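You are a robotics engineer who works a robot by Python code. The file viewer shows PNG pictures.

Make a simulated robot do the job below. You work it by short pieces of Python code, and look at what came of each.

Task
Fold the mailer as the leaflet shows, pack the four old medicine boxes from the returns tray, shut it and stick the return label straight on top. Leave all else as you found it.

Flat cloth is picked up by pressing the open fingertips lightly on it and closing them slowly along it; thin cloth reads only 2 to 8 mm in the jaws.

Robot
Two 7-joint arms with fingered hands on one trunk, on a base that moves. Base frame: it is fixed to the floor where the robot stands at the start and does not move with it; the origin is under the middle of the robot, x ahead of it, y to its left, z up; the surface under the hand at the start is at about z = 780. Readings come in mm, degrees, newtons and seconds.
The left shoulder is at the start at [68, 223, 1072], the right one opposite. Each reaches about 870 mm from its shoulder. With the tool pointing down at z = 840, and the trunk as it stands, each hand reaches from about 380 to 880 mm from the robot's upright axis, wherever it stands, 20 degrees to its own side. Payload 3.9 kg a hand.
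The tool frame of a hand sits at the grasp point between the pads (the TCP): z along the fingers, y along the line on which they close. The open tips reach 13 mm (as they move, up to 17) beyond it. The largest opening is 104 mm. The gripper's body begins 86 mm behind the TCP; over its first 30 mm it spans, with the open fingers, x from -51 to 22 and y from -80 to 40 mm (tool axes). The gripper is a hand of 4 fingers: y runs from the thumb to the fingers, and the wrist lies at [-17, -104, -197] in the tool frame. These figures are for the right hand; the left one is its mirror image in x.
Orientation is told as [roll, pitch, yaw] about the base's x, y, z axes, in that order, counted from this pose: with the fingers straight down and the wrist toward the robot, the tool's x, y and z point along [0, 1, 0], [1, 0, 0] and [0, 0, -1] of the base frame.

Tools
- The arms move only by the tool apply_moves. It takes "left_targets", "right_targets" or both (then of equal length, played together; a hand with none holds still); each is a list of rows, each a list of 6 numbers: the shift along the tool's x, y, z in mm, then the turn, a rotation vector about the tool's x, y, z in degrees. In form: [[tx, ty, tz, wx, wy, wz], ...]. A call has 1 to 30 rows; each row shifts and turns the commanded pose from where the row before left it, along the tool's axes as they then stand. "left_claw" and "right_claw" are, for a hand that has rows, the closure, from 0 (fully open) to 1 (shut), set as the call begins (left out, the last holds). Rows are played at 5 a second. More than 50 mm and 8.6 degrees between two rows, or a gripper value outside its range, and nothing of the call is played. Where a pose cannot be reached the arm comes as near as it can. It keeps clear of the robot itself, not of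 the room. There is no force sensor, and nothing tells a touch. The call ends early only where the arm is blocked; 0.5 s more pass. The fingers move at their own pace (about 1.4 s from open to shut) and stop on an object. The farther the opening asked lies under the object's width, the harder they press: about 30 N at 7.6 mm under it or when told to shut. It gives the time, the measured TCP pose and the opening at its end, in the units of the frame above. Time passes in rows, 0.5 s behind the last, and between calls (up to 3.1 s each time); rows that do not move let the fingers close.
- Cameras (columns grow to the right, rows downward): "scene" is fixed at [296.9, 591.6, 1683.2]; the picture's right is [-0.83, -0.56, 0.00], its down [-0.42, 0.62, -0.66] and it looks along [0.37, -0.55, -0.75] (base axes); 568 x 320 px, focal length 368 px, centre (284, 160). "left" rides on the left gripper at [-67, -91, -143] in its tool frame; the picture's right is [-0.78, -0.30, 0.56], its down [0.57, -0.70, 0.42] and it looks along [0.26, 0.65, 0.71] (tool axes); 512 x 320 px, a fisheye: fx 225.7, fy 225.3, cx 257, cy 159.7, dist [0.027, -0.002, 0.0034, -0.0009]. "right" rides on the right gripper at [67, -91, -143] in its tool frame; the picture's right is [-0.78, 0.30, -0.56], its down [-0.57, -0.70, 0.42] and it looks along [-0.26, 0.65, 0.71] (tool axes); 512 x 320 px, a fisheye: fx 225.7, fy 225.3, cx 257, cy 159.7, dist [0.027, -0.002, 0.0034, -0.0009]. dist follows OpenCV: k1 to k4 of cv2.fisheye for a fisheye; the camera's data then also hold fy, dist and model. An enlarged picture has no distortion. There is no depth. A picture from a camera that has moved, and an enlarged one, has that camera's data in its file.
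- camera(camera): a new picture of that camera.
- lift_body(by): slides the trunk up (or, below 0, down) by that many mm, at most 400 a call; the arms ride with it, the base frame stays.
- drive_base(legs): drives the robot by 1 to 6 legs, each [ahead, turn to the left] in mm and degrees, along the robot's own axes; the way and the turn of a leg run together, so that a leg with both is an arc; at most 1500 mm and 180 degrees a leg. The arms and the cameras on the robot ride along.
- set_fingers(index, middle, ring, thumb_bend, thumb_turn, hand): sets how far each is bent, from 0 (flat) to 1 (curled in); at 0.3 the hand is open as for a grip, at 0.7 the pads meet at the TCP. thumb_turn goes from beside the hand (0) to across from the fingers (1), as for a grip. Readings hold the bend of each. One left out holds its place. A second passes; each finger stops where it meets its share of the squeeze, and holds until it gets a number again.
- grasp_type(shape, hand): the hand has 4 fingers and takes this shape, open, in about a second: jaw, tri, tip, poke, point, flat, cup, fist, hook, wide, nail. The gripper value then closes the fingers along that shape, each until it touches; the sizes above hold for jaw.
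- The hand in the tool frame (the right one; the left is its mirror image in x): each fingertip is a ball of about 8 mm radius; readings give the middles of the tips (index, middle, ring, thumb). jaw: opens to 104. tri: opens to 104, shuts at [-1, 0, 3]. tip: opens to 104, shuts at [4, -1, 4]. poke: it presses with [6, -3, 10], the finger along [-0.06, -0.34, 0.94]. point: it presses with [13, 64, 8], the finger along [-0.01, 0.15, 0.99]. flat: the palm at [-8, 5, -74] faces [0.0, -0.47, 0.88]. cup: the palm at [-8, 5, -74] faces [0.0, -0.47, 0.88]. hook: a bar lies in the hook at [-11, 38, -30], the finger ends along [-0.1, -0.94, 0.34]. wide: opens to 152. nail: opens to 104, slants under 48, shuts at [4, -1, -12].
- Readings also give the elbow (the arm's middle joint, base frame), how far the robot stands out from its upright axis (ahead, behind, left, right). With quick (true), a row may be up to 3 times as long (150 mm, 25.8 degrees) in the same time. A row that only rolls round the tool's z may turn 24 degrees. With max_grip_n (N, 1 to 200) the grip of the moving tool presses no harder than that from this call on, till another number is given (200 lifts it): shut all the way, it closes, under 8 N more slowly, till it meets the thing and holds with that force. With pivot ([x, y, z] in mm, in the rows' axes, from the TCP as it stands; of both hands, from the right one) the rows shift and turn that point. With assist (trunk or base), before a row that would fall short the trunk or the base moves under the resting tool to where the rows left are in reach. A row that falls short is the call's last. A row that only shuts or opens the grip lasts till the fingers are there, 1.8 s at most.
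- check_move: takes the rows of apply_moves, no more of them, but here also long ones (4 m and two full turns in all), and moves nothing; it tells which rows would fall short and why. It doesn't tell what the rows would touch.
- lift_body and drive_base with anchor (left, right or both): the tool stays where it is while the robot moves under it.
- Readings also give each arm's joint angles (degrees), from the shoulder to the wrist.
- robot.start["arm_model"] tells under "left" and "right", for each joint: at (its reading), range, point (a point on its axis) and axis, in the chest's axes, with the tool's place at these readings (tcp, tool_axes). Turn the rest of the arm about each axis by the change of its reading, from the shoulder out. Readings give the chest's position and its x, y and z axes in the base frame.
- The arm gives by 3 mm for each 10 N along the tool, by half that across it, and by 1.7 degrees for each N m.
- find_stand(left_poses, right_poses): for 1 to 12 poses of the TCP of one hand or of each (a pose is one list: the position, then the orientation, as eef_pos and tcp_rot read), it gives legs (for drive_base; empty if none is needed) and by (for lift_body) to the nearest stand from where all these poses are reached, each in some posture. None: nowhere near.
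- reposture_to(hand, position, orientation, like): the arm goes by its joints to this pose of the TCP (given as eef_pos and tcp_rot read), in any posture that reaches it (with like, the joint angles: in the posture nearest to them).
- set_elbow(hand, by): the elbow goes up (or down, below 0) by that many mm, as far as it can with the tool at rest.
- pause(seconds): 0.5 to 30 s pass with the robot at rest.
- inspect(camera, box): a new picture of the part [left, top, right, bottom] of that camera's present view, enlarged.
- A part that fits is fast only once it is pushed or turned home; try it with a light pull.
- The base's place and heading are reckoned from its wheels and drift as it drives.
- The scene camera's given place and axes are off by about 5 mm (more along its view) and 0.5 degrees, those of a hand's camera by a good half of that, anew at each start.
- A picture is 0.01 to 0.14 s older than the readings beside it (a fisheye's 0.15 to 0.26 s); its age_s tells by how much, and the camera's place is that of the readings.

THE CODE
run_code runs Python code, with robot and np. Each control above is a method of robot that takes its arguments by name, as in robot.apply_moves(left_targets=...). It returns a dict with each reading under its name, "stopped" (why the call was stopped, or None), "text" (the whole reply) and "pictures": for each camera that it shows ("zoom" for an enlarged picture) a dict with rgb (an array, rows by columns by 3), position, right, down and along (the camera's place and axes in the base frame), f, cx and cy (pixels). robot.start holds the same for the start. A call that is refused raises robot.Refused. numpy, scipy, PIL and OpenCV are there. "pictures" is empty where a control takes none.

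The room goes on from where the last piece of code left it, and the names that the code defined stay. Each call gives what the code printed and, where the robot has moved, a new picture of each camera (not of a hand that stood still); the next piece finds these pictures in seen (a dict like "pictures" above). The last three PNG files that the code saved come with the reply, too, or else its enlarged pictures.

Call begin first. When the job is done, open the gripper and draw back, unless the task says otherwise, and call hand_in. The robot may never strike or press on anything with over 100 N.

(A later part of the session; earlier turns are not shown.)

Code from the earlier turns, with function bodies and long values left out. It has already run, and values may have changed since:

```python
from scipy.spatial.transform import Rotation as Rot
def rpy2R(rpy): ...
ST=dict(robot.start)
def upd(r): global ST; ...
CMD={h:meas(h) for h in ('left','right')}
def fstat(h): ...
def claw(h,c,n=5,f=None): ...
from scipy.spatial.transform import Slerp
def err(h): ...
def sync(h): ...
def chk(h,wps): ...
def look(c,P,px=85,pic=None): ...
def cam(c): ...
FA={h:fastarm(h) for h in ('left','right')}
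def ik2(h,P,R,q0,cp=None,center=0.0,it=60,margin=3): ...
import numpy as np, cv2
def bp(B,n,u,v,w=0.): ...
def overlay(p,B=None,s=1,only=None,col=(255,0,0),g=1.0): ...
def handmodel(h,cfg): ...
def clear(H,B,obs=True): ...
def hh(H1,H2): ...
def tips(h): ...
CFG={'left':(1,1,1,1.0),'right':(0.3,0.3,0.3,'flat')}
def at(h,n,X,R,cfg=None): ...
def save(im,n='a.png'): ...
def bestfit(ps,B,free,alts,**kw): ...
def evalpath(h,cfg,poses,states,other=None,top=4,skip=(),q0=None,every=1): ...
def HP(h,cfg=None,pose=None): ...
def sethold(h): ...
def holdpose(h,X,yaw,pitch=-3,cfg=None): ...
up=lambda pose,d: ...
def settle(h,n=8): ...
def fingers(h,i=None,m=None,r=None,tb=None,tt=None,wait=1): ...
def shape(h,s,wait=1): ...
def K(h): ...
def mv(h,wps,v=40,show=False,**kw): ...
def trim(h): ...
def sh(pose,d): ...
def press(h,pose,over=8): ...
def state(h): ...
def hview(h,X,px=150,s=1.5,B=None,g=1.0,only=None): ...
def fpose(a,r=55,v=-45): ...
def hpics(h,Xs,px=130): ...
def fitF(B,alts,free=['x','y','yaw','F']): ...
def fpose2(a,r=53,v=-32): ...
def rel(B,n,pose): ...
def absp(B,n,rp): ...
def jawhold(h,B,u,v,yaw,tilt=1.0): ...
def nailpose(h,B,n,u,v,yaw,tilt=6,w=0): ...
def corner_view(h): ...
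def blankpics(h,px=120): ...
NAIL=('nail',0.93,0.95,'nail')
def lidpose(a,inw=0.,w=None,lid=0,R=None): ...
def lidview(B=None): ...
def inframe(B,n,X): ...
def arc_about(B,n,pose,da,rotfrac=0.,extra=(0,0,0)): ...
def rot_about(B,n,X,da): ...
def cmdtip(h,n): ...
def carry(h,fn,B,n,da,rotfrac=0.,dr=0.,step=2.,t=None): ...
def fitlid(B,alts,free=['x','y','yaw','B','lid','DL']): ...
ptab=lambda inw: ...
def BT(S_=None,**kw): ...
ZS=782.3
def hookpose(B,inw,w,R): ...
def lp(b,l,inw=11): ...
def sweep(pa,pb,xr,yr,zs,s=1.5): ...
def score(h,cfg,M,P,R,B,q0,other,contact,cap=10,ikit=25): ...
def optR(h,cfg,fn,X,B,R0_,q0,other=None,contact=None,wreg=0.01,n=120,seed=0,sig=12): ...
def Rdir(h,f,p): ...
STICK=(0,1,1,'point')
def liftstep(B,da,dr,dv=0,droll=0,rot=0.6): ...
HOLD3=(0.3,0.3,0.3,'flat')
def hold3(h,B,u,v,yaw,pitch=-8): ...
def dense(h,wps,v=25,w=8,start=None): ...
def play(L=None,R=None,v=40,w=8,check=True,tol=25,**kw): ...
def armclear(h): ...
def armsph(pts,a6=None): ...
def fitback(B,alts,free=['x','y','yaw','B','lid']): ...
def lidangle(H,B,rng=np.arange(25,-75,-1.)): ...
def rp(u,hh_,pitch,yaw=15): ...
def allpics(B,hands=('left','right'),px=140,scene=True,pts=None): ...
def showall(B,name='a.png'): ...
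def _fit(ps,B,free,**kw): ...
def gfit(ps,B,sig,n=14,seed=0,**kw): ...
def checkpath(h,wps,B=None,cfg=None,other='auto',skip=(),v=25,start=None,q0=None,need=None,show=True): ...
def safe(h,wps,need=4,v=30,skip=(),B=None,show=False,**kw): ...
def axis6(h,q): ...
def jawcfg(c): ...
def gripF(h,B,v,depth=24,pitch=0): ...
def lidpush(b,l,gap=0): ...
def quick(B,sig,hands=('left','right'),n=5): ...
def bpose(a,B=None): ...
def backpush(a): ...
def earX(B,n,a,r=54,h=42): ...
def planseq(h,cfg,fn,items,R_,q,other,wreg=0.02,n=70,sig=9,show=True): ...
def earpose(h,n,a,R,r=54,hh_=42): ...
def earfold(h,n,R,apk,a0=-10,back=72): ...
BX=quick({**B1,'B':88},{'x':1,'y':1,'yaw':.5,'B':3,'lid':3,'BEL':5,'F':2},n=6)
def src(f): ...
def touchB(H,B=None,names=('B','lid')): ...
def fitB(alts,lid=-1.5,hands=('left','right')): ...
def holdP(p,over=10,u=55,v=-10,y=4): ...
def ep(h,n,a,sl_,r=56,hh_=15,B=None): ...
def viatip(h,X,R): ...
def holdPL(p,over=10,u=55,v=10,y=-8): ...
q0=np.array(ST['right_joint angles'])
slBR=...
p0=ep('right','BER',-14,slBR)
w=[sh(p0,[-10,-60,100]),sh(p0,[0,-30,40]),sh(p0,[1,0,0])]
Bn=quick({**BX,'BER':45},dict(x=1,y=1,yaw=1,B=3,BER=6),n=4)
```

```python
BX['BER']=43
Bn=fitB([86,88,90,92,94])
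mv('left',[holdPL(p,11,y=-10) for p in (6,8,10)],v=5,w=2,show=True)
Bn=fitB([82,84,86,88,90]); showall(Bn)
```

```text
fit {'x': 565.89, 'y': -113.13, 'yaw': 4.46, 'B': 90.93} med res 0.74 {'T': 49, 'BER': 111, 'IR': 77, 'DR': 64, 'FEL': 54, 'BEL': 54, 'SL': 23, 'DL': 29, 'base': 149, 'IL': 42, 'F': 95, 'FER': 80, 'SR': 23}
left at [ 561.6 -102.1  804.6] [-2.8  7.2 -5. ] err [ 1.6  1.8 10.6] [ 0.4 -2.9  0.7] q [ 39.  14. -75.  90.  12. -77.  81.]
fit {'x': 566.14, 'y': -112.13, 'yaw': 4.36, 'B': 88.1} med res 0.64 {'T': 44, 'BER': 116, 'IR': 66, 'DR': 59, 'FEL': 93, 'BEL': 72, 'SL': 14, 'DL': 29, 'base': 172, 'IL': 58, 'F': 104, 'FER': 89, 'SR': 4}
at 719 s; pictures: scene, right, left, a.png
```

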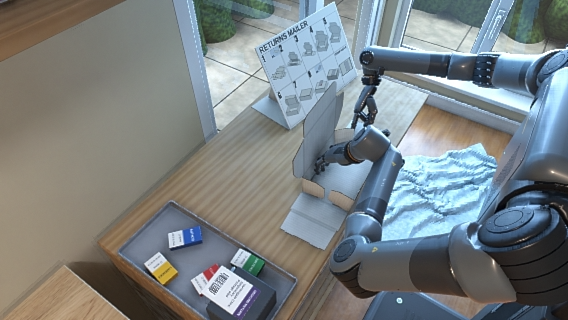

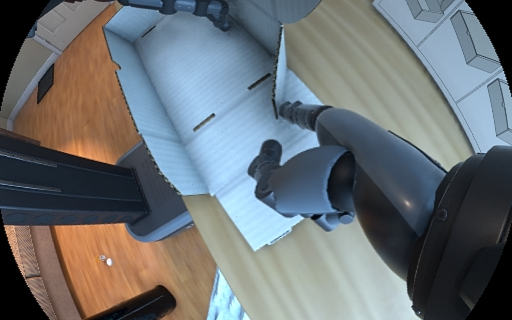

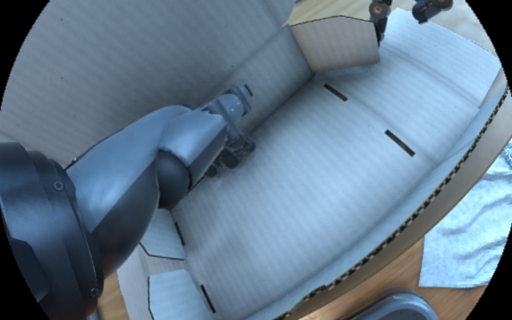

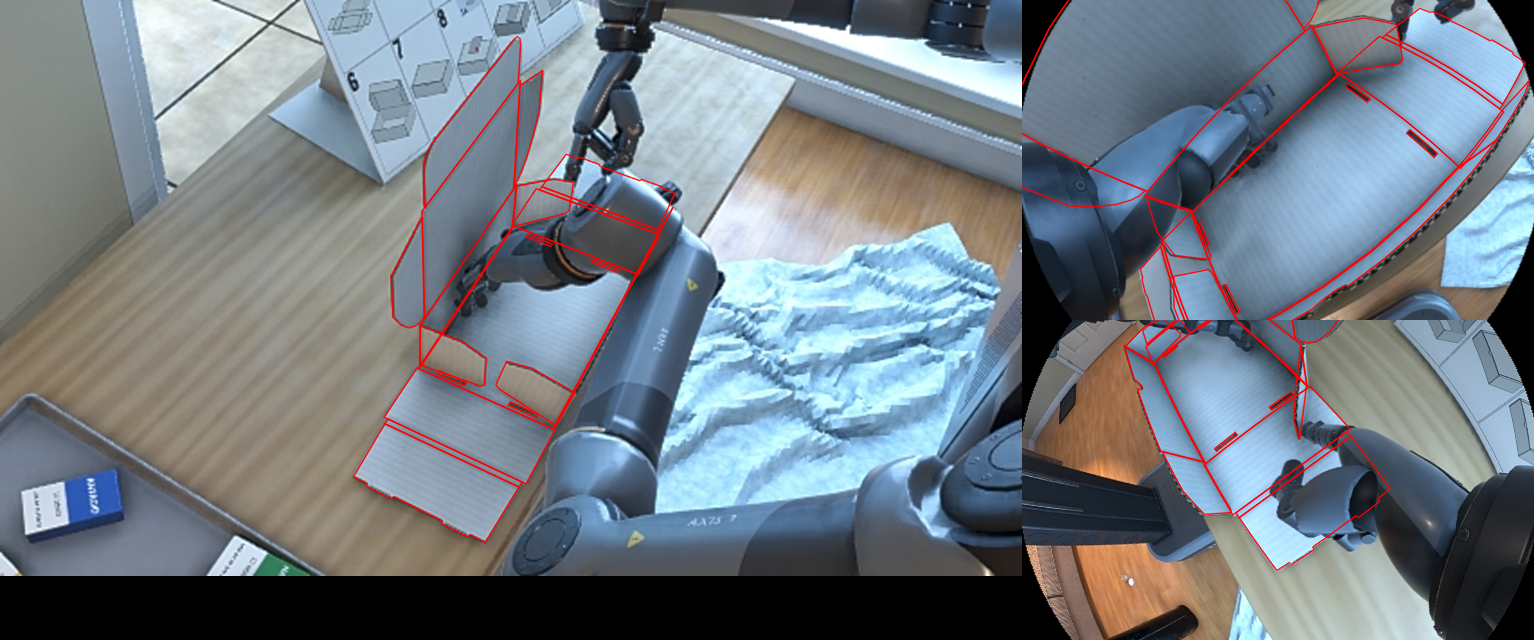

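```python
fstat('right'); print(np.round(inframe(BT(Bn),'BER',tips('right')[0]),1))
BX.update({k:Bn[k] for k in('x','y','yaw')}); BX['B']=86.5
mv('left',[holdPL(p,11,y=-10) for p in (11,12)],v=5,w=2)
mv('right',[ep('right','BER',a,slBR,hh_=16) for a in np.arange(50,101,5)],v=8,show=True); fstat('right')
Bn=quick({**BX,'BER':100},dict(x=1,y=1,yaw=1,B=3,BER=6),n=4); showall(Bn)
print(np.round(inframe(BT(Bn),'BER',tips('right')[0]),1))
```

```text
right w 49.3 bend [0.0, 1.0, 1.0, 0.99, 0.88] tips [[16.6, 92.7, -21.1], [-11.5, -6.8, -56.0], [-30.7, -9.9, -60.8], [17.5, 30.3, -25.6]]
[  89.4 -176.4   -6.8]
right at [ 528.7 -291.2  831.2] [42.4 35.1 48.3] err [-1.8 -2.2 -2.5] [0.1 0.3 0.1] q [ 24.  51. -30.  80.  90. -93.  -7.]
right w 51.8 bend [0.0, 1.0, 1.0, 0.99, 0.88] tips [[16.8, 95.6, -25.0], [-11.5, -6.8, -56.0], [-30.7, -9.9, -60.8], [17.5, 30.3, -25.6]]
fit {'x': 566.85, 'y': -111.68, 'yaw': 3.62, 'B': 84.89, 'BER': 99.44} med res 0.84 {'T': 47, 'BER': 102, 'SR': 9, 'IR': 38, 'DR': 55, 'FEL': 89, 'BEL': 63, 'DL': 22, 'base': 110, 'SL': 7, 'IL': 46, 'F': 72, 'FER': 66}
[  88.8 -166.3  -10. ]
at 723 s; pictures: scene, right, a.png
```

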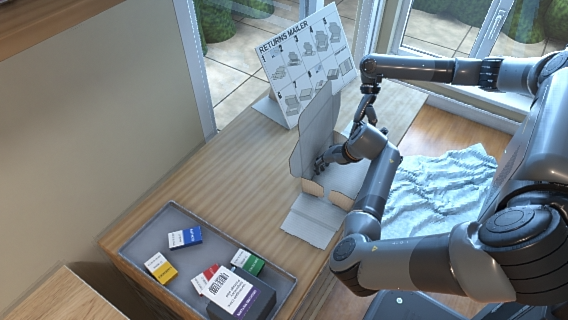

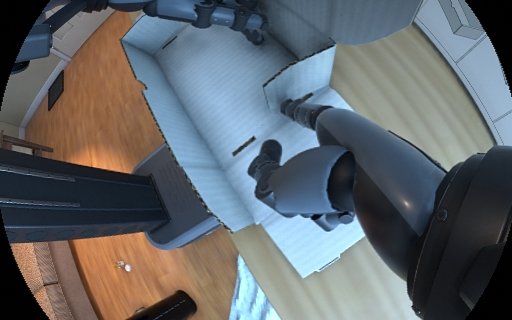

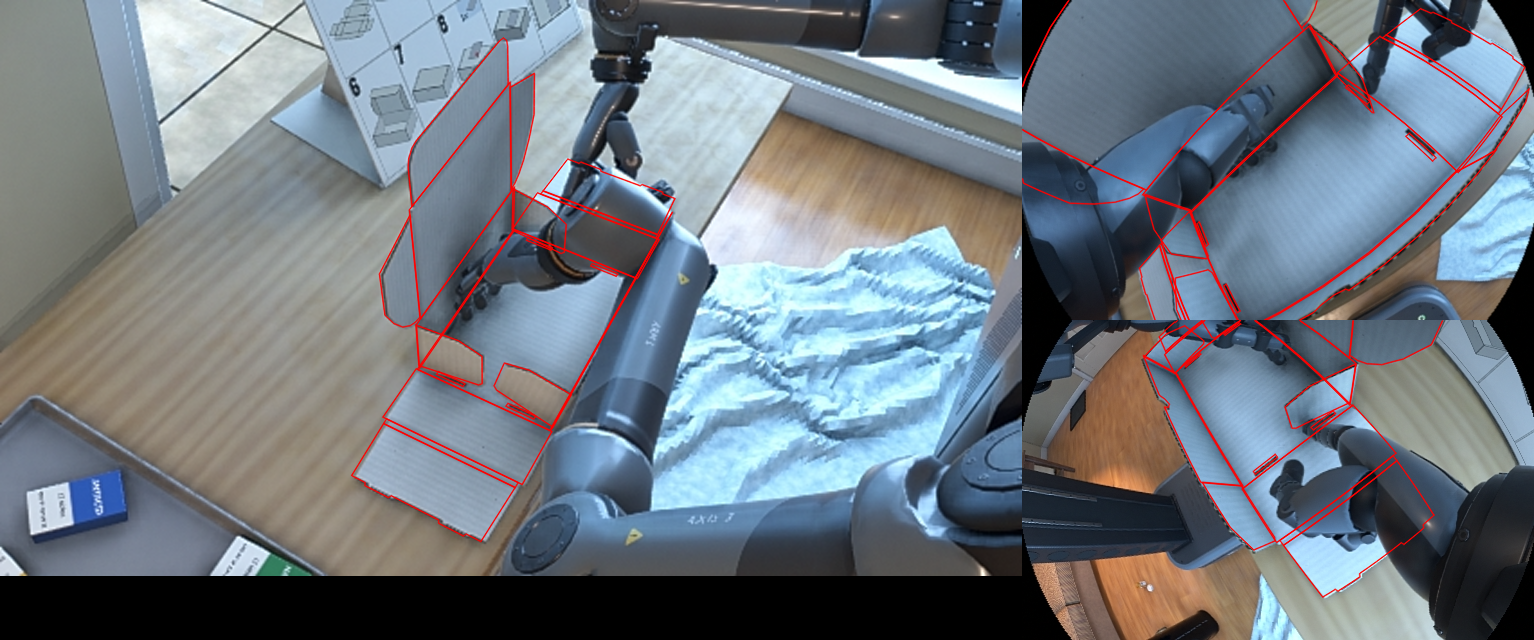

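```python
BX.update({k:Bn[k] for k in('x','y','yaw','B')}); BX['B']=84
w=[ep('right','BER',a,slBR,hh_=16) for a in list(np.arange(105,136,5))+[137]]
checkpath('right',w,B=BT(BER=140),v=10)
mv('right',w,v=8,show=True)
Bp=quick({**BX,'BER':136},dict(x=1,y=1,yaw=1,B=3,BER=4),n=3); a1=overlay(cam('right'),Bp,1.0)
mv('right',[ep('right','BER',a,slBR,hh_=16) for a in np.arange(130,63,-6)],v=12)
upd(robot.pause(seconds=1.5))
Bn=quick({**Bp,'BER':94},dict(x=1.5,y=1,yaw=1,B=2,BER=8),n=6); showall(Bn); save(a1,'b.png')
```

```text
right path: ik 0.0 margin 26 j2 57 hh 37 | index/BER 4@7 index/base 11@7 index/table 14@7 index/SR 14@0 ring/SR 25@7 of 7
right at [ 526.3 -250.2  824.7] [40.5 31.  41.4] err [-1.3 -1.1 -0.5] [-0.   0.2  0.2] q [ 18.  51. -28.  89.  88. -85.   0.]
fit {'x': 565.11, 'y': -110.78, 'yaw': 4.16, 'B': 85.45, 'BER': 132.22} med res 0.68 {'T': 44, 'BER': 59, 'SR': 10, 'IR': 40, 'DR': 58, 'FEL': 117, 'BEL': 72, 'SL': 13, 'DL': 32, 'base': 134, 'IL': 74, 'F': 107, 'FER': 63}
fit {'x': 565.91, 'y': -111.76, 'yaw': 4.34, 'B': 85.52, 'BER': 95.61} med res 0.76 {'T': 50, 'BER': 122, 'SR': 29, 'IR': 55, 'DR': 57, 'FEL': 94, 'BEL': 69, 'SL': 14, 'DL': 29, 'base': 153, 'IL': 61, 'F': 102, 'FER': 80}
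at 731 s; pictures: scene, right, a.png, b.png
```

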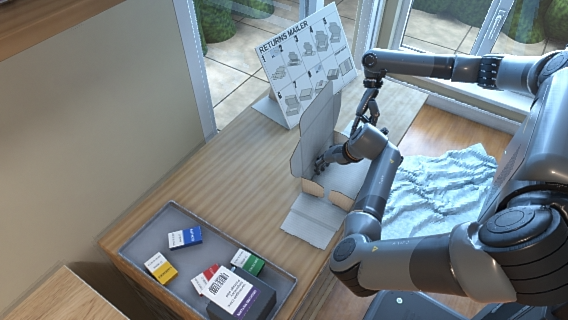

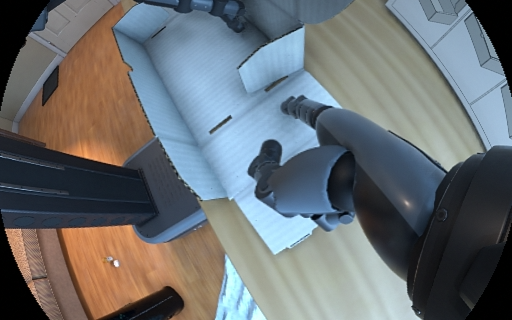

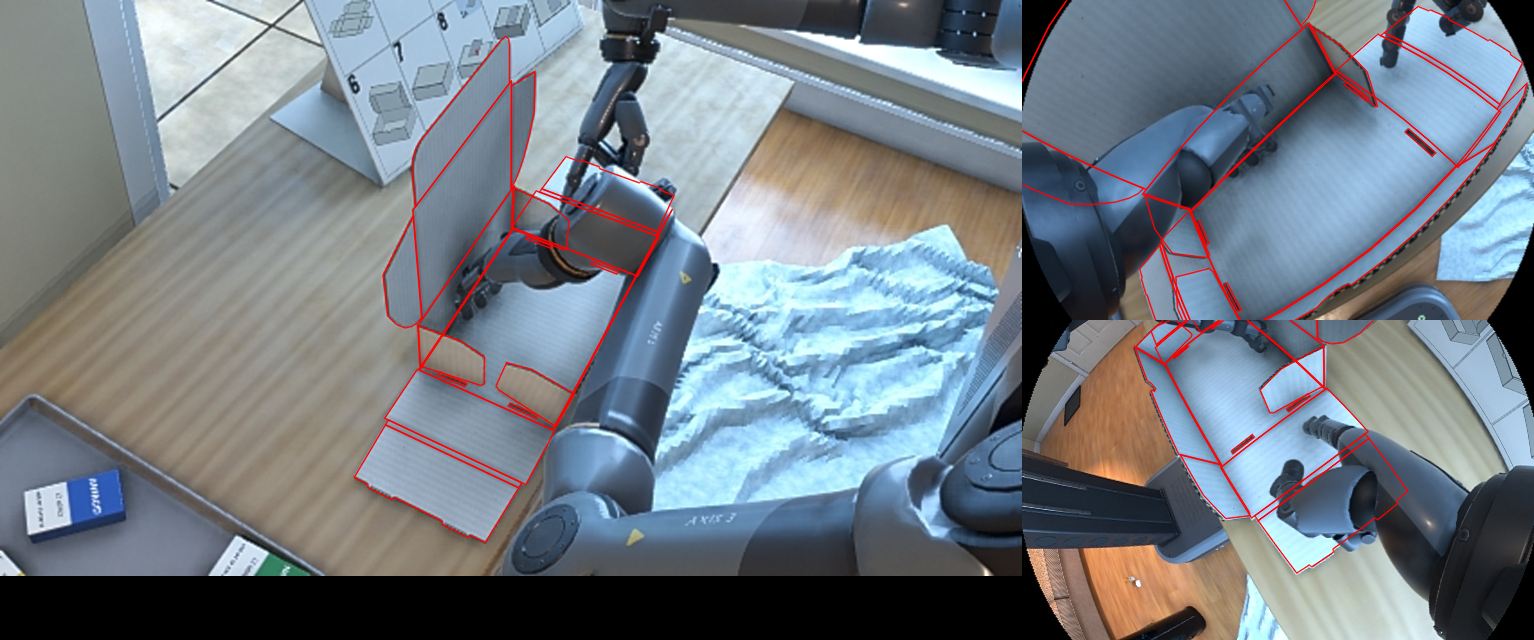

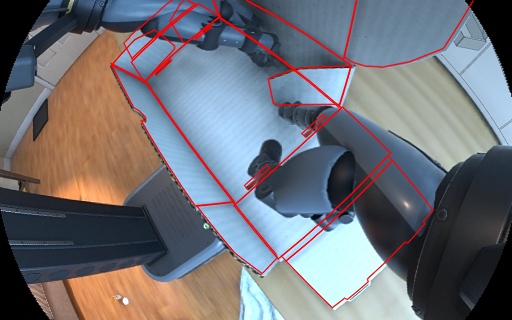

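```python
BX.update(Bn); BX['F']=81
q0=np.array(ST['right_joint angles']); M=handmodel('right',STICK); oth=HP('left')
res=[]
for roll in (-20,-10,0,10):
  for pitch in (6,15,25):
    for yaw in (35,50,65):
        R=rpy2R([roll,pitch,yaw]); q=q0; out=[]; qs=[]
        for a in (-10,30,90,135):
            P,R=at('right','index',earX(BX,'FER',a,56,15),R)
            p,q,info=score('right',STICK,M,P,R,BT(FER=a),q,oth,{'index':2},ikit=60); out.append(float(info[0][0])); qs.append(np.round(q))
        res.append((min(out),roll,pitch,yaw,out,qs[0],qs[-1]))
for r in sorted(res,key=lambda r:-r[0])[:16]: print(r[1:])
```

```text
(-10, 6, 65, [7.2, 9.7, 10.0, 8.1], array([-24.,  71., -10., 114.,  83., -41., -62.]), array([  3.,  77., -41., 118.,  67., -33., -34.]))
(-10, 15, 65, [6.3, 8.0, 8.7, 7.7], array([-11.,  90., -32., 120.,  73., -31., -40.]), array([ 10.,  79., -47., 121.,  59., -42., -23.]))
(-20, 6, 65, [9.1, 9.7, 9.5, 5.7], array([-18.,  91., -34., 119.,  67., -10., -43.]), array([  4.,  82., -52., 120.,  39., -21., -13.]))
(-10, 25, 65, [5.1, 5.6, 6.7, 7.0], array([ -2.,  91., -39., 124.,  61., -42., -27.]), array([ 18.,  77., -51., 122.,  54., -56., -17.]))
(-20, 15, 65, [8.4, 9.1, 7.9, 5.0], array([-16.,  93., -35., 123.,  46., -20., -23.]), array([  7.,  81., -50., 124.,  39., -36., -13.]))
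(0, 6, 65, [4.6, 8.8, 10.0, 10.1], array([-19.,  65.,  -8., 108.,  86., -56., -62.]), array([  1.,  68., -30., 112.,  79., -49., -43.]))
(-20, 25, 65, [7.6, 7.2, 5.4, 4.2], array([ -7.,  93., -41., 127.,  41., -34., -17.]), array([ 13.,  77., -52., 126.,  39., -52., -14.]))
(10, 6, 50, [4.3, 9.1, 10.1, 3.6], array([-23.,  62.,  -5., 110.,  86., -57., -46.]), array([ -4.,  68., -28., 114.,  79., -47., -26.]))
(0, 6, 50, [6.6, 9.5, 10.1, 3.2], array([-28.,  73., -10., 117.,  80., -39., -41.]), array([  2.,  80., -44., 120.,  63., -30., -11.]))
(0, 15, 65, [3.1, 7.0, 9.7, 9.6], array([-11.,  80., -23., 114.,  84., -48., -47.]), array([ 11.,  74., -42., 115.,  73., -51., -30.]))
(-10, 6, 50, [8.3, 9.8, 9.4, 2.7], array([-26.,  88., -26., 121.,  55., -16., -16.]), array([  3.,  83., -52., 123.,  33., -25.,  10.]))
(0, 25, 50, [2.8, 4.6, 7.8, 2.7], array([ -4.,  91., -37., 124.,  68., -45., -12.]), array([ 18.,  77., -51., 123.,  61., -57.,   0.]))
(0, 15, 50, [4.8, 7.5, 9.4, 2.6], array([-15.,  90., -29., 121.,  74., -33., -22.]), array([  9.,  80., -47., 122.,  60., -43.,  -4.]))
(10, 15, 50, [2.5, 7.2, 10.1, 3.1], array([-17.,  78., -18., 114.,  86., -50., -32.]), array([  7.,  75., -39., 117.,  76., -50., -13.]))
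(-10, 25, 50, [5.3, 5.4, 6.0, 2.2], array([ -5.,  93., -41., 128.,  49., -40.,  -2.]), array([ 16.,  78., -53., 126.,  46., -57.,   4.]))
(-10, 15, 50, [7.1, 8.1, 8.0, 2.1], array([-17.,  93., -35., 125.,  47., -25.,  -4.]), array([  7.,  81., -51., 126.,  41., -41.,   5.]))
at 731 s; pictures: none, as the robot has not moved
```

```python
slFR=Slerp([-14,100,138],Rot.from_matrix([rpy2R([-10,6,65]),rpy2R([-7,6,65]),rpy2R([-3,6,67])]))
p0=ep('right','FER',-14,slFR); Rf=p0[1]; Rb=CMD['right'][1]; slx=Slerp([0,1],Rot.from_matrix([Rb,Rf])); B_=BT()
vt=lambda u,v,z,R: at('right','index',bp(B_,'base',u,v,z),R)
w=[vt(18,-175,30,Rb),vt(0,-205,35,slx(0.5).as_matrix()),vt(-30,-212,32,Rf),vt(-75,-212,25,Rf),vt(-102,-200,20,Rf),sh(p0,[-2,0,0])]
safe('right',w,need=4,v=20,show=True)
trim('right')
mv('right',[ep('right','FER',a,slFR,B={**BX,'F':81+5*np.clip((a)/20,0,1)}) for a in np.arange(-10,51,5)],v=6,show=True)
Bn=quick({**BX,'FER':52,'F':86},dict(x=1,y=1,yaw=1,F=3,FER=6),n=5); showall(Bn)
print(np.round(inframe(BT(Bn),'FER',tips('right')[0]),1))
```

```text
right path: ik 0.0 margin 24 j2 69 hh 106 | index/table 5@21 index/FER 15@20 index/SR 15@0 index/IR 18@16 thumb/table 18@21 of 21
right at [ 455.7 -383.5  781. ] [-9.7  5.9 65. ] err [-0.7 -3.4 -1.2] [ 0.2  0.2 -0. ] q [-27.  65.  -6. 114.  80. -46. -64.]
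right at [ 517.3 -365.3  787.7] [-8.4  5.9 65. ] err [ 0.   0.8 -0.1] [ 0.1 -0.1  0. ] q [-12.  63. -13. 108.  78. -51. -59.]
fit {'x': 565.99, 'y': -112.75, 'yaw': 4.27, 'F': 85.87, 'FER': 54.34} med res 0.64 {'T': 8, 'BER': 133, 'SR': 55, 'IR': 75, 'DR': 76, 'FEL': 106, 'BEL': 116, 'SL': 14, 'DL': 27, 'base': 129, 'IL': 76, 'F': 94, 'FER': 117}
[ -89.2 -168.7  -12.4]
at 740 s; pictures: scene, right, a.png
```

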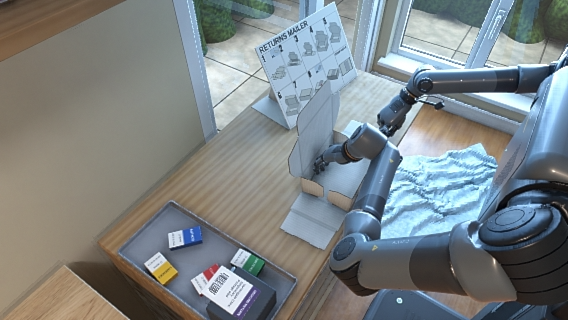

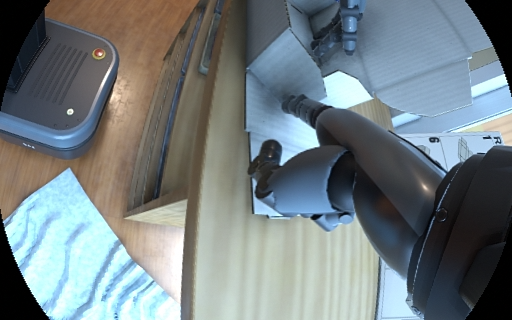

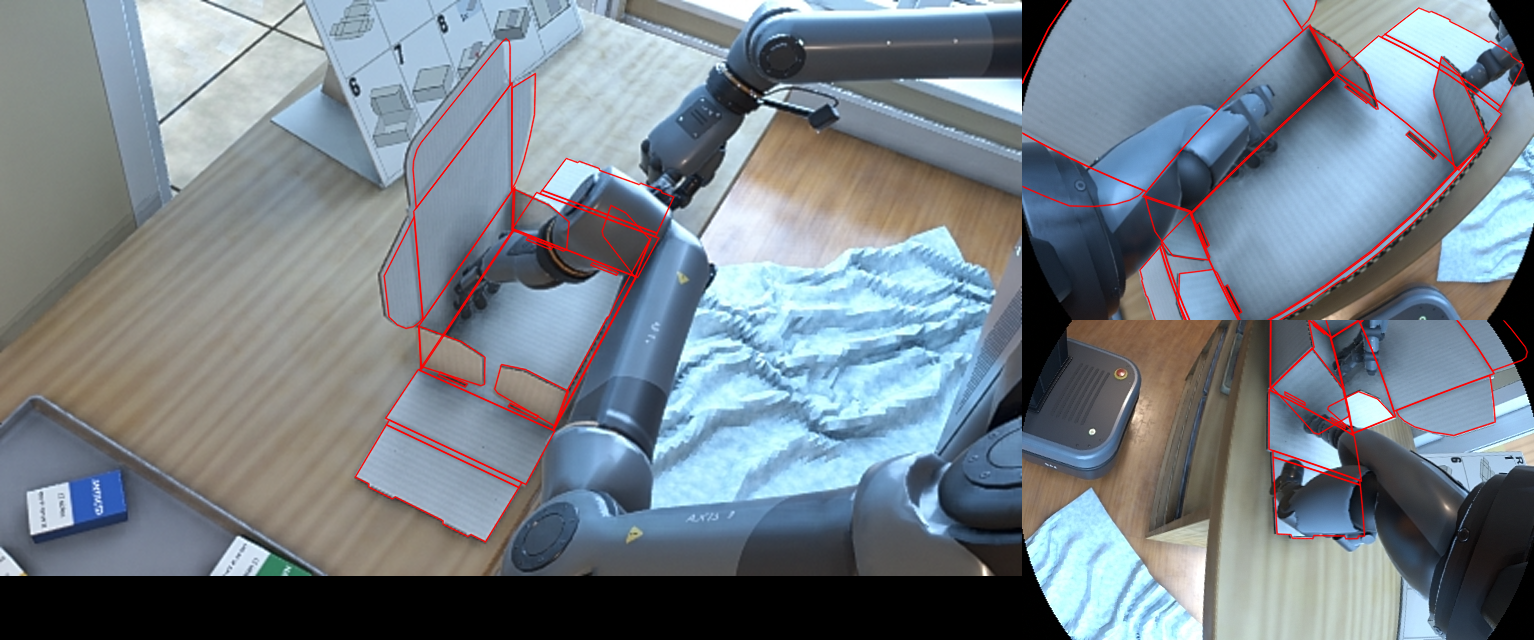

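```python
BX.update({k:Bn[k] for k in('x','y','yaw')})
Ff=lambda a: np.interp(a,[50,90,135],[86,85,82])
w=[ep('right','FER',a,slFR,r=54,hh_=15,B={**BX,'F':Ff(a)}) for a in list(np.arange(55,135,5))+[134]]
checkpath('right',w,B=BT(FER=140,F=82),v=10)
mv('right',w,v=8,show=True)
Bp=quick({**BX,'FER':134,'F':81},dict(x=1,y=1,yaw=1,F=3,FER=5),n=5); showall(Bp)
print(np.round(inframe(BT(Bp),'FER',tips('right')[0]),1))
```

```text
right path: ik 0.0 margin 31 j2 72 hh 73 | index/FER 4@16 index/SR 9@0 index/base 11@8 index/table 11@0 thumb/IR 17@3 of 16
right at [ 517.5 -289.1  789.5] [-3.5  6.1 66.5] err [-0.5  3.2 -0.2] [-0.1 -0.  -0.3] q [ -6.  59. -21. 112.  71. -55. -47.]
fit {'x': 566.36, 'y': -111.23, 'yaw': 4.41, 'F': 83.22, 'FER': 133.43} med res 0.69 {'T': 7, 'BER': 90, 'SR': 30, 'IR': 64, 'DR': 57, 'FEL': 96, 'BEL': 95, 'SL': 16, 'DL': 21, 'base': 101, 'IL': 70, 'F': 64, 'FER': 64}
[ -91.3 -166.8   -5.8]
at 745 s; pictures: scene, right, a.png
```

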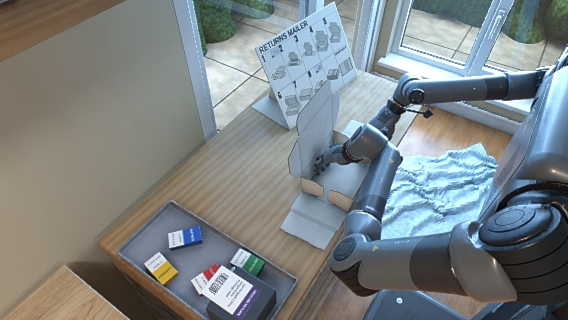

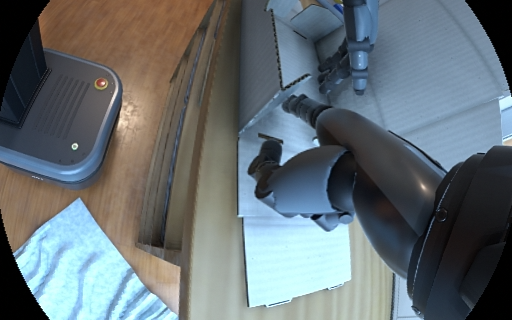

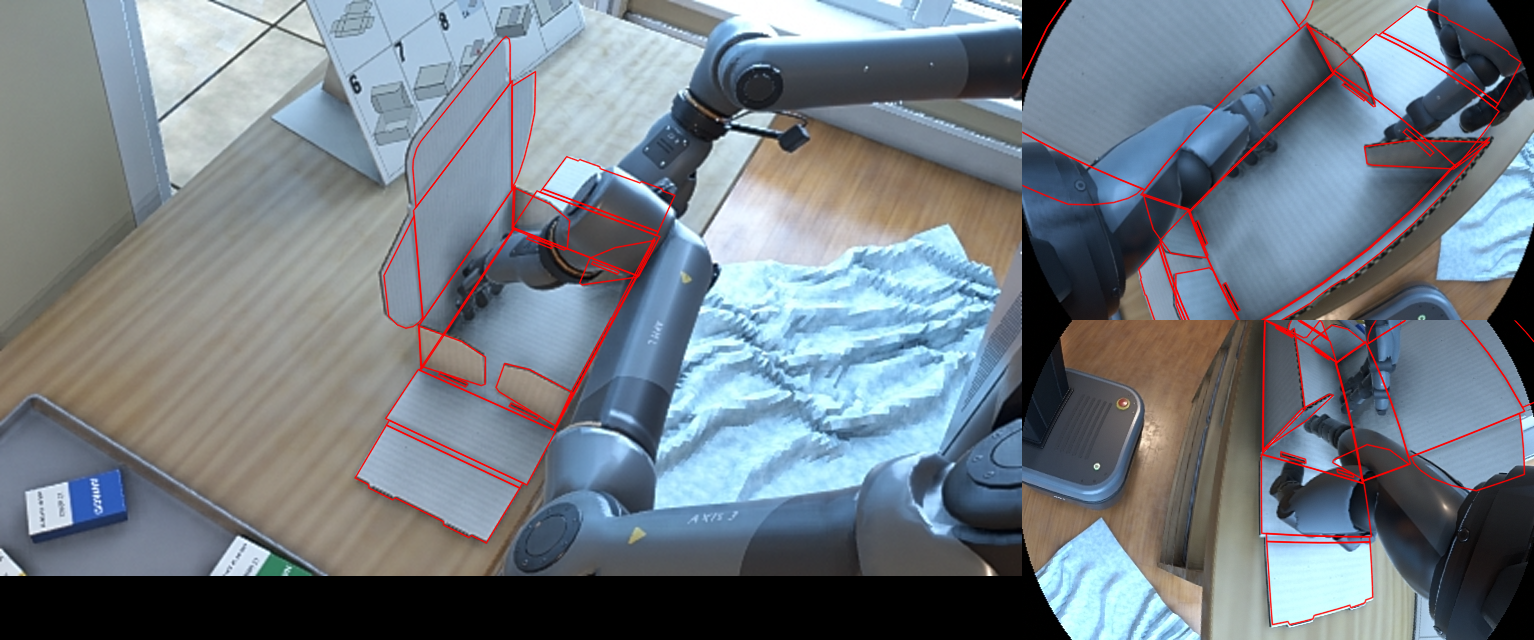

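```python
mv('right',[ep('right','FER',a,slFR,r=54,hh_=16,B={**BX,'F':84}) for a in np.arange(128,55,-6)],v=12)
c=CMD['right']; mv('right',[sh(c,[10,-25,20]),sh(c,[40,-50,60])],v=20)
upd(robot.pause(seconds=1))
Bn=quick({**Bp,'FER':93,'F':84},dict(x=1,y=1,yaw=1,F=3,FER=6,BER=3,FEL=2,BEL=2,B=1),n=8); showall(Bn)
```

```text
fit {'x': 566.33, 'y': -113.24, 'yaw': 4.33, 'F': 83.86, 'FER': 90.5, 'BER': 95.52, 'FEL': 93.51, 'BEL': 92.97, 'B': 83.73} med res 0.51 {'T': 58, 'BER': 125, 'SR': 60, 'IR': 128, 'DR': 90, 'FEL': 87, 'BEL': 78, 'SL': 14, 'DL': 35, 'base': 140, 'IL': 66, 'F': 52, 'FER': 81}
at 751 s; pictures: scene, right, a.png
```

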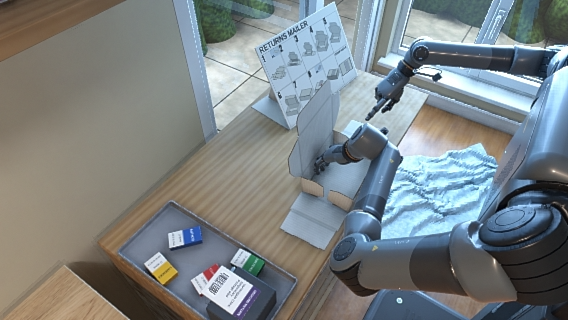

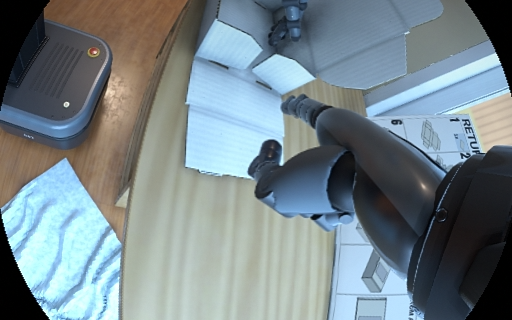

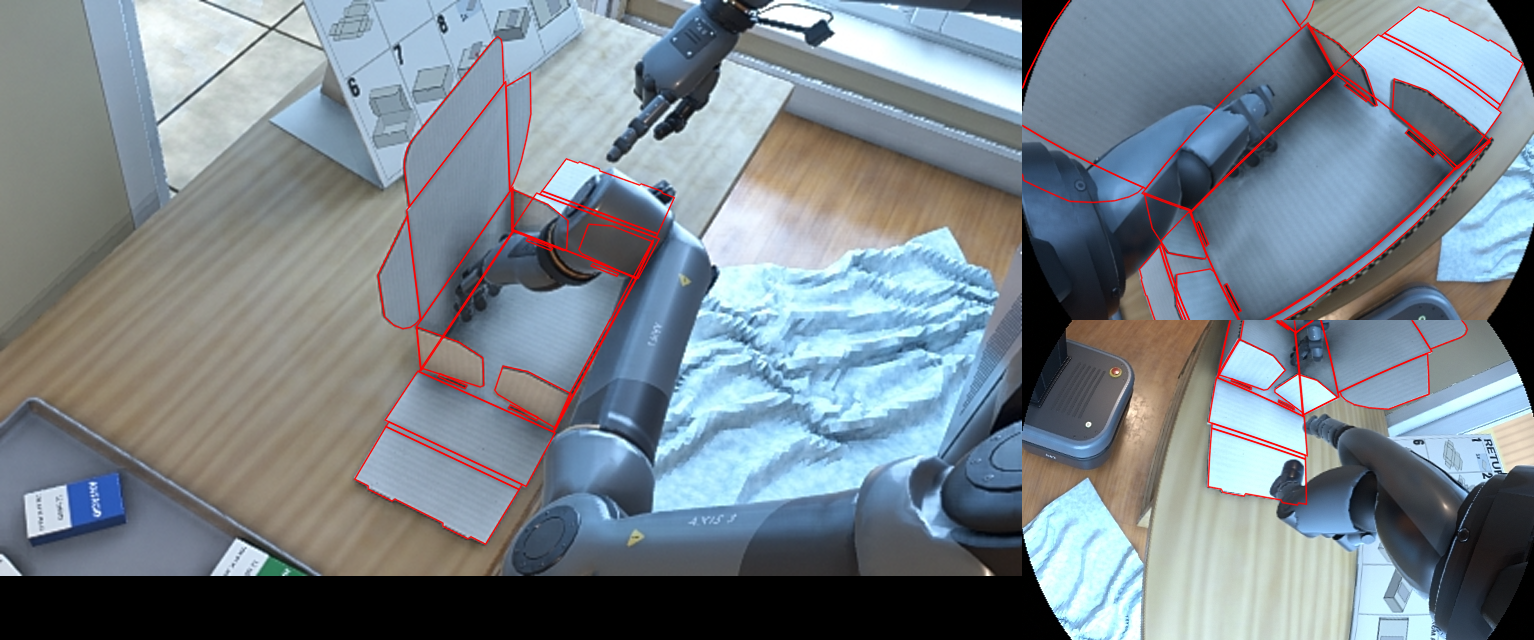

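```python
BX.update(Bn)
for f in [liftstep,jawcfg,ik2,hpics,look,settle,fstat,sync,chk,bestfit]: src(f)
for j in robot.start['arm_model']['right']['joints'] if 'joints' in robot.start['arm_model']['right'] else []: print(j['range'])
print(robot.start['arm_model']['right'].keys())
print(handmodel('right',NAIL)['index'][-1],handmodel('right',NAIL)['thumb'][-1])
p=look('right',bp(BX,'IR',0,-250),px=130); save(overlay(p,BX,1.5))
```

```text
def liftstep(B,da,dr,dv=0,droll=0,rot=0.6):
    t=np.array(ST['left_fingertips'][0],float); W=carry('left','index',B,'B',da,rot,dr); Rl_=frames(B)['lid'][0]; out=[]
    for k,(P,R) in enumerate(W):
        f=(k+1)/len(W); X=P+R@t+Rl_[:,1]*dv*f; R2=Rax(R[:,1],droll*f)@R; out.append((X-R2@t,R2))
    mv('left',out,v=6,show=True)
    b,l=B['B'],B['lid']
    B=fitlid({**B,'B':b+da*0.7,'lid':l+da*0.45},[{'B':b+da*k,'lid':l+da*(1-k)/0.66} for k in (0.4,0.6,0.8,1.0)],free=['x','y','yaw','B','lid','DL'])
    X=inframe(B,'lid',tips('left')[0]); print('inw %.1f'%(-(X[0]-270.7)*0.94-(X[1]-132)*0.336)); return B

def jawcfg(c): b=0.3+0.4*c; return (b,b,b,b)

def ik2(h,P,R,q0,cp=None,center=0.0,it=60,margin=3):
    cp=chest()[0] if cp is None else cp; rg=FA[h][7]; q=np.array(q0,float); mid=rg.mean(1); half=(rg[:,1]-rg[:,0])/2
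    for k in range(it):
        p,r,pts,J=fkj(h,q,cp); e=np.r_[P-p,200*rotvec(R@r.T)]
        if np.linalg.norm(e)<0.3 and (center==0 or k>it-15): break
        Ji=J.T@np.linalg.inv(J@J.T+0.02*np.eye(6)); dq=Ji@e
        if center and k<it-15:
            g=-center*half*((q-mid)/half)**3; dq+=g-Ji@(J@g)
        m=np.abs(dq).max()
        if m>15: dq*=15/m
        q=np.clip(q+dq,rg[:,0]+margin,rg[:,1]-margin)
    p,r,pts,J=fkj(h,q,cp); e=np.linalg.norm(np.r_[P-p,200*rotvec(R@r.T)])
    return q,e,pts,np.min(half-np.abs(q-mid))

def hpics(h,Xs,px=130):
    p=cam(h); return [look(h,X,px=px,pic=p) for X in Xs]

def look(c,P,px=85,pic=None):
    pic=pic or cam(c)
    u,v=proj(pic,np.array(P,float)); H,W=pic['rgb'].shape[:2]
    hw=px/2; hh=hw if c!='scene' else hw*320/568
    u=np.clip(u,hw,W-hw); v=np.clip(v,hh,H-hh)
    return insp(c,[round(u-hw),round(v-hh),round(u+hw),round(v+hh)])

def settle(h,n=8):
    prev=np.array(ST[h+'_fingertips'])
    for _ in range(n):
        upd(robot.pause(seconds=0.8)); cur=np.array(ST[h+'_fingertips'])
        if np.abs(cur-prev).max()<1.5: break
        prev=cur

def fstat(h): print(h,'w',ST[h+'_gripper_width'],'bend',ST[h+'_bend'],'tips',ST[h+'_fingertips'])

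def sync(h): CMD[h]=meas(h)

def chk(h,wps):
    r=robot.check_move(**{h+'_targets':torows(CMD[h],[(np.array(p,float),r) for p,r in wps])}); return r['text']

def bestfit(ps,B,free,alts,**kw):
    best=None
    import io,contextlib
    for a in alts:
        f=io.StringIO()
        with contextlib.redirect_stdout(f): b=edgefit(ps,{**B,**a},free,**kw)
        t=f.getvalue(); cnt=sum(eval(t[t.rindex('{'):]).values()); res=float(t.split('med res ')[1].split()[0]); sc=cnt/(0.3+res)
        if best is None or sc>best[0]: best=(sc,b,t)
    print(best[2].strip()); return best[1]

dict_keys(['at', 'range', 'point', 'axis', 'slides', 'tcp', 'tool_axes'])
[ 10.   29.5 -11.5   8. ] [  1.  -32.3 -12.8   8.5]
at 751 s; pictures: a.png
```

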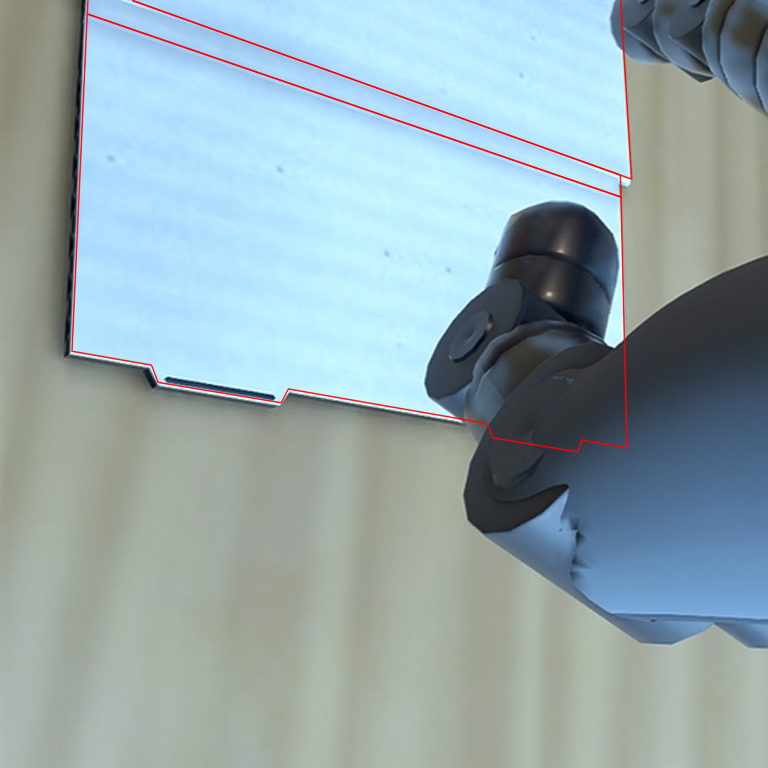

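```python
print(FA['right'][7].T)
q0=np.array(ST['right_joint angles']); print(q0)
def flapX(B,h_,S,r,w=-10,u=-10):
    n='SR' if h_=='right' else 'SL'; sg=-1 if h_=='right' else 1
    return bp({**B,'z':ZS,n:S},n,u,sg*(115.5+r),w)
for y in (65,80,94):
    q=q0
    for S,pit in ((0,-6),(30,-10),(60,-15),(90,-20)):
        R=rpy2R([0,pit,y]); P,R=at('right','thumb',flapX(BX,'right',S,135),R,NAIL)
        q,e,pts,mg=ik2('right',P,R,q,center=0.1); print(y,S,np.round(q),round(e,1),round(mg),round(np.linalg.norm(pts[5]-pts[1])))
for y,p,u,v in [(-10,5,0,45),(-25,5,0,45),(-25,10,0,45),(-40,5,0,35),(-25,5,10,50)]:
    hp=hold3('left',BT(),u,v,BX['yaw']+y,p); H=HP('left',HOLD3,hp)
    q,e,pts,mg=ik2('left',*hp,np.array(ST['left_joint angles']),center=0.1)
    c=clear(H,BT(SR=90,RR=45,IR=45)); print((y,p,u,v),np.round(q),round(e,1),round(mg),sorted([(round(d),a) for a,d in c.items() if a[1] not in('base','table')])[:5])
```

```text
[[ -66.  -23. -147.    2. -164. -115. -172.]
 [ 170.  147.  147.  144.  164.  115.  172.]]
[ -4.8  67.   -8.  102.4  87.4 -59.6 -62.4]
65 0 [  7.  43.  -9.  82.  85. -67. -73.] 0.0 48 555
65 30 [  3.  46.  -3.  94.  88. -70. -66.] 0.0 45 519
65 60 [ -0.  47.  -1. 105.  90. -69. -58.] 0.0 39 478
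65 90 [ -2.  45.  -3. 114.  89. -64. -51.] 0.0 30 444
80 0 [ 12.  44. -12.  76.  89. -77. -86.] 0.0 38 573
80 30 [  9.  48.  -7.  87.  94. -80. -78.] 0.0 35 540
80 60 [  6.  49.  -4.  98.  98. -79. -70.] 0.0 36 503
80 90 [  5.  46.  -5. 107.  98. -76. -63.] 0.0 37 473
94 0 [ 18.  45. -18.  70.  92. -84. -97.] 0.0 31 587
94 30 [ 15.  50. -13.  81.  99. -88. -89.] 0.0 27 557
94 60 [ 13.  51. -10.  92. 104. -88. -80.] 0.0 27 524
94 90 [ 13.  47.  -9. 100. 105. -85. -73.] 0.0 30 497
(-10, 5, 0, 45) [ 12.   9. -63.  99. -12. -78.  65.] 0.0 32 [(25, ('ring', 'FEL')), (25, ('thumb', 'F')), (28, ('ring', 'BEL')), (29, ('palm', 'FEL')), (32, ('thumb', 'IR'))]
(-25, 5, 0, 45) [ 17.  19. -65. 105.  -1. -71.  55.] 0.0 39 [(22, ('thumb', 'F')), (26, ('ring', 'BEL')), (26, ('ring', 'FEL')), (28, ('palm', 'FEL')), (35, ('thumb', 'IR'))]
(-25, 10, 0, 45) [ 23.  21. -67. 105.   8. -75.  57.] 0.0 39 [(27, ('ring', 'BEL')), (29, ('thumb', 'F')), (30, ('ring', 'FEL')), (34, ('palm', 'FEL')), (34, ('thumb', 'IR'))]
(-40, 5, 0, 35) [ 23.  26. -67. 107.  12. -63.  44.] 0.0 37 [(20, ('thumb', 'F')), (31, ('thumb', 'IR')), (33, ('palm', 'FEL')), (35, ('ring', 'BEL')), (37, ('ring', 'FEL'))]
(-25, 5, 10, 50) [ 18.  20. -65. 105.   1. -70.  55.] 0.0 39 [(20, ('ring', 'BEL')), (25, ('ring', 'FEL')), (28, ('thumb', 'F')), (29, ('palm', 'FEL')), (35, ('palm', 'BEL'))]
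at 751 s; pictures: none, as the robot has not moved
```

```python
mv('left',[holdPL(p,11,y=-10) for p in (10,8,6,4)],v=5,w=2)
mv('left',[holdPL(4,-10,y=-10)],v=6)
hpL=hold3('left',BT(),0,45,BX['yaw']-25,5)
safe('left',[sh(CMD['left'],[-15,0,6]),up(hpL,14)],need=4,v=20)
trim('left'); mv('left',[up(hpL,-9)],v=4,show=True)
c=CMD['right']; Rn=rpy2R([0,-6,90])
P,_=at('right','thumb',flapX(BX,'right',0,160,w=70),Rn,NAIL)
safe('right',[(P,Rn)],need=10,v=25,show=True)
shape('right','nail'); claw('right',0.5,n=6); settle('right'); CFG['right']=NAIL; fstat('right')
Bn=quick(BX,dict(x=1,y=1,yaw=1,F=1,B=1),n=2); showall(Bn)
```

```text
left path: ik 0.0 margin 33 j2 19 hh 152 | middle/base 13@0 ring/base 15@0 index/base 15@0 middle/table 15@0 ring/B 16@0 of 6
left at [502.6 -57.7 801.5] [ -3.4   3.1 -20.6] err [-1.  -0.2 10.6] [-0.6 -1.8  0.1] q [ 34.  29. -81. 108.   5. -68.  75.]
right path: ik 0.0 margin 28 j2 64 hh 138 | index/FER 41@4 index/BER 55@4 index/F 71@4 index/RR 73@0 index/IR 73@0 of 4
right at [ 577.4 -353.2  842.4] [-0.2 -5.9 90.1] err [-0.8  2.  -0.5] [-0.1 -0.2  0.1] q [ 15.  57. -16.  82. 102. -83. -88.]
right w 51.9 bend [0.57, 0.93, 0.95, 0.4, 1.0] tips [[9.5, 33.4, -9.3], [-10.7, -4.8, -46.0], [-30.1, -7.4, -53.8], [0.1, -35.0, -10.6]]
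fit {'x': 564.99, 'y': -112.41, 'yaw': 4.05, 'F': 85.0, 'B': 83.34} med res 0.63 {'T': 73, 'BER': 58, 'SR': 20, 'IR': 78, 'DR': 41, 'FEL': 58, 'BEL': 68, 'SL': 15, 'DL': 68, 'FER': 57, 'base': 80, 'IL': 53, 'F': 38}
at 766 s; pictures: scene, right, left, a.png
```

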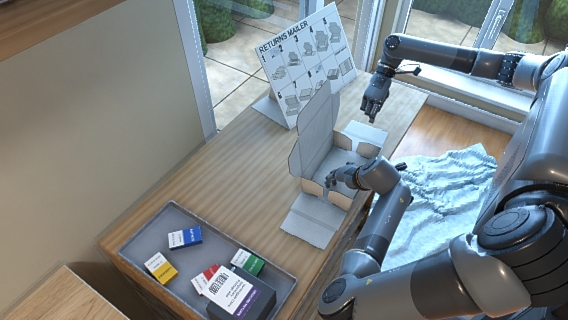

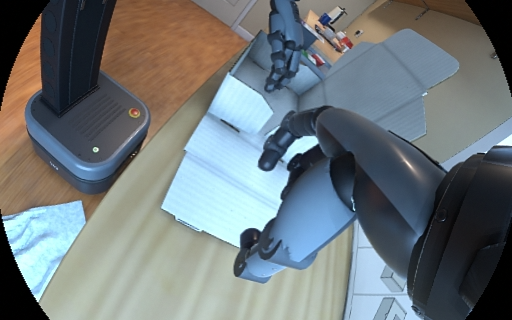

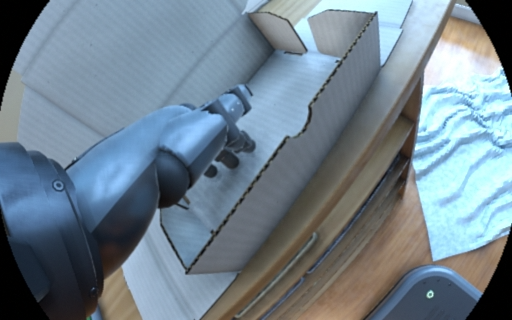

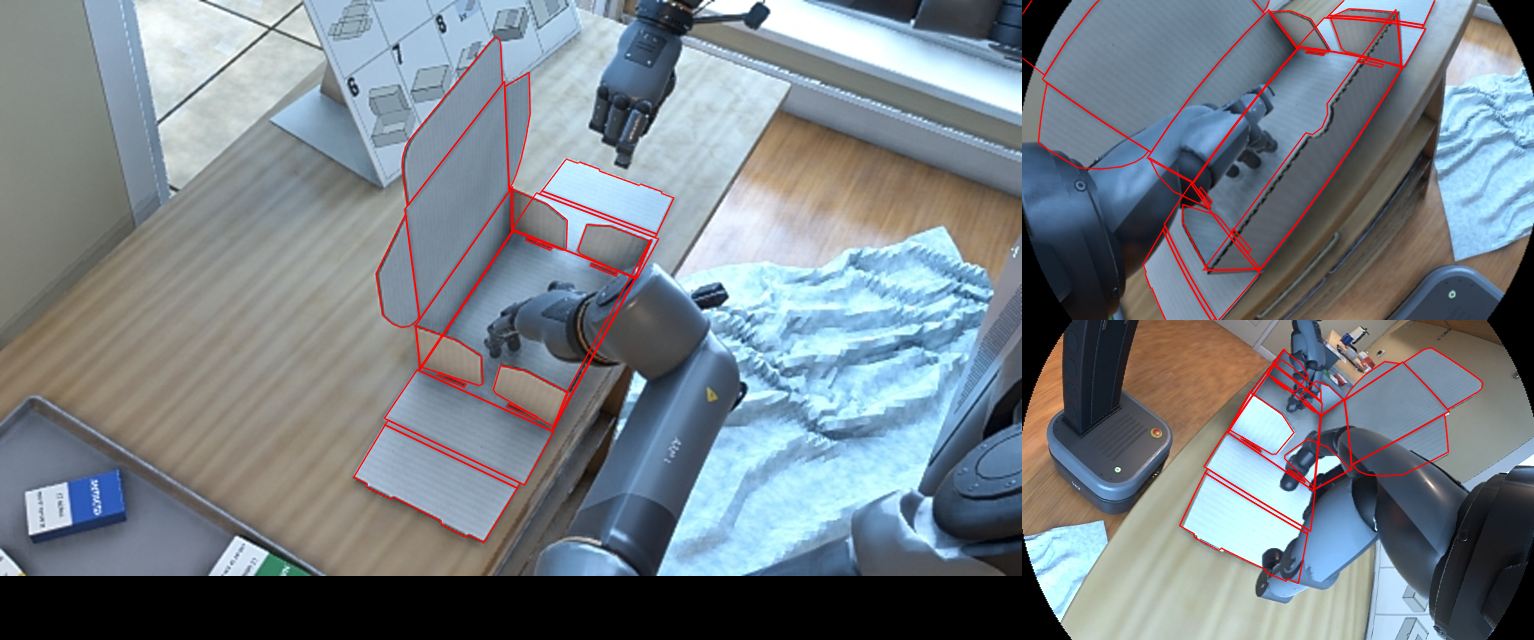

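```python
BX.update({k:Bn[k] for k in('x','y','yaw','F','B')})
claw('right',0.56,n=5); settle('right'); fstat('right')
Rn=rpy2R([0,-8,92])
def thumbat(h,X,R): return at(h,'thumb',X,R)
X0=bp(BT(),'base',-3,-(257+17),0); X0[2]=798
mv('right',[thumbat('right',X0+[0,0,15],Rn),thumbat('right',X0,Rn)],v=12); trim('right')
for z in (795,792,790,788.5,787):
    X=X0.copy(); X[2]=z; mv('right',[thumbat('right',X,Rn)],v=3)
    e=err('right'); print(z,np.round(tips('right')[3],1),np.round(e[0],1),np.round(e[1],1),ST['right_fingertips'][3])
p=look('right',tips('right')[3],px=80); save(overlay(p,BX,1.5))
```

```text
right w 45.2 bend [0.62, 0.93, 0.95, 0.41, 1.0] tips [[9.9, 30.0, -10.6], [-10.7, -4.8, -46.0], [-30.1, -7.4, -53.8], [-0.4, -31.0, -13.2]]
795 [ 581.1 -385.3  792.7] [-0.4  0.7 -2. ] [ 0.4 -0.2  0.4] [-0.4, -31.0, -13.2]
792 [ 581.6 -385.7  789.6] [ 0.1  0.3 -2.1] [ 0.4 -0.2  0.4] [-0.4, -31.0, -13.2]
790 [ 581.9 -385.5  788.5] [ 0.4  0.4 -1.3] [ 0.2 -0.2  0.4] [-0.4, -31.0, -13.2]
788.5 [ 581.8 -385.8  788.2] [ 0.3  0.1 -0.2] [ 0.1 -0.3  0.4] [-0.4, -31.0, -13.2]
787 [ 581.5 -386.6  788.3] [0.2 0.8 1.5] [-0.1 -0.3  0.4] [-0.1, -32.5, -13.2]
at 776 s; pictures: scene, right, a.png
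```

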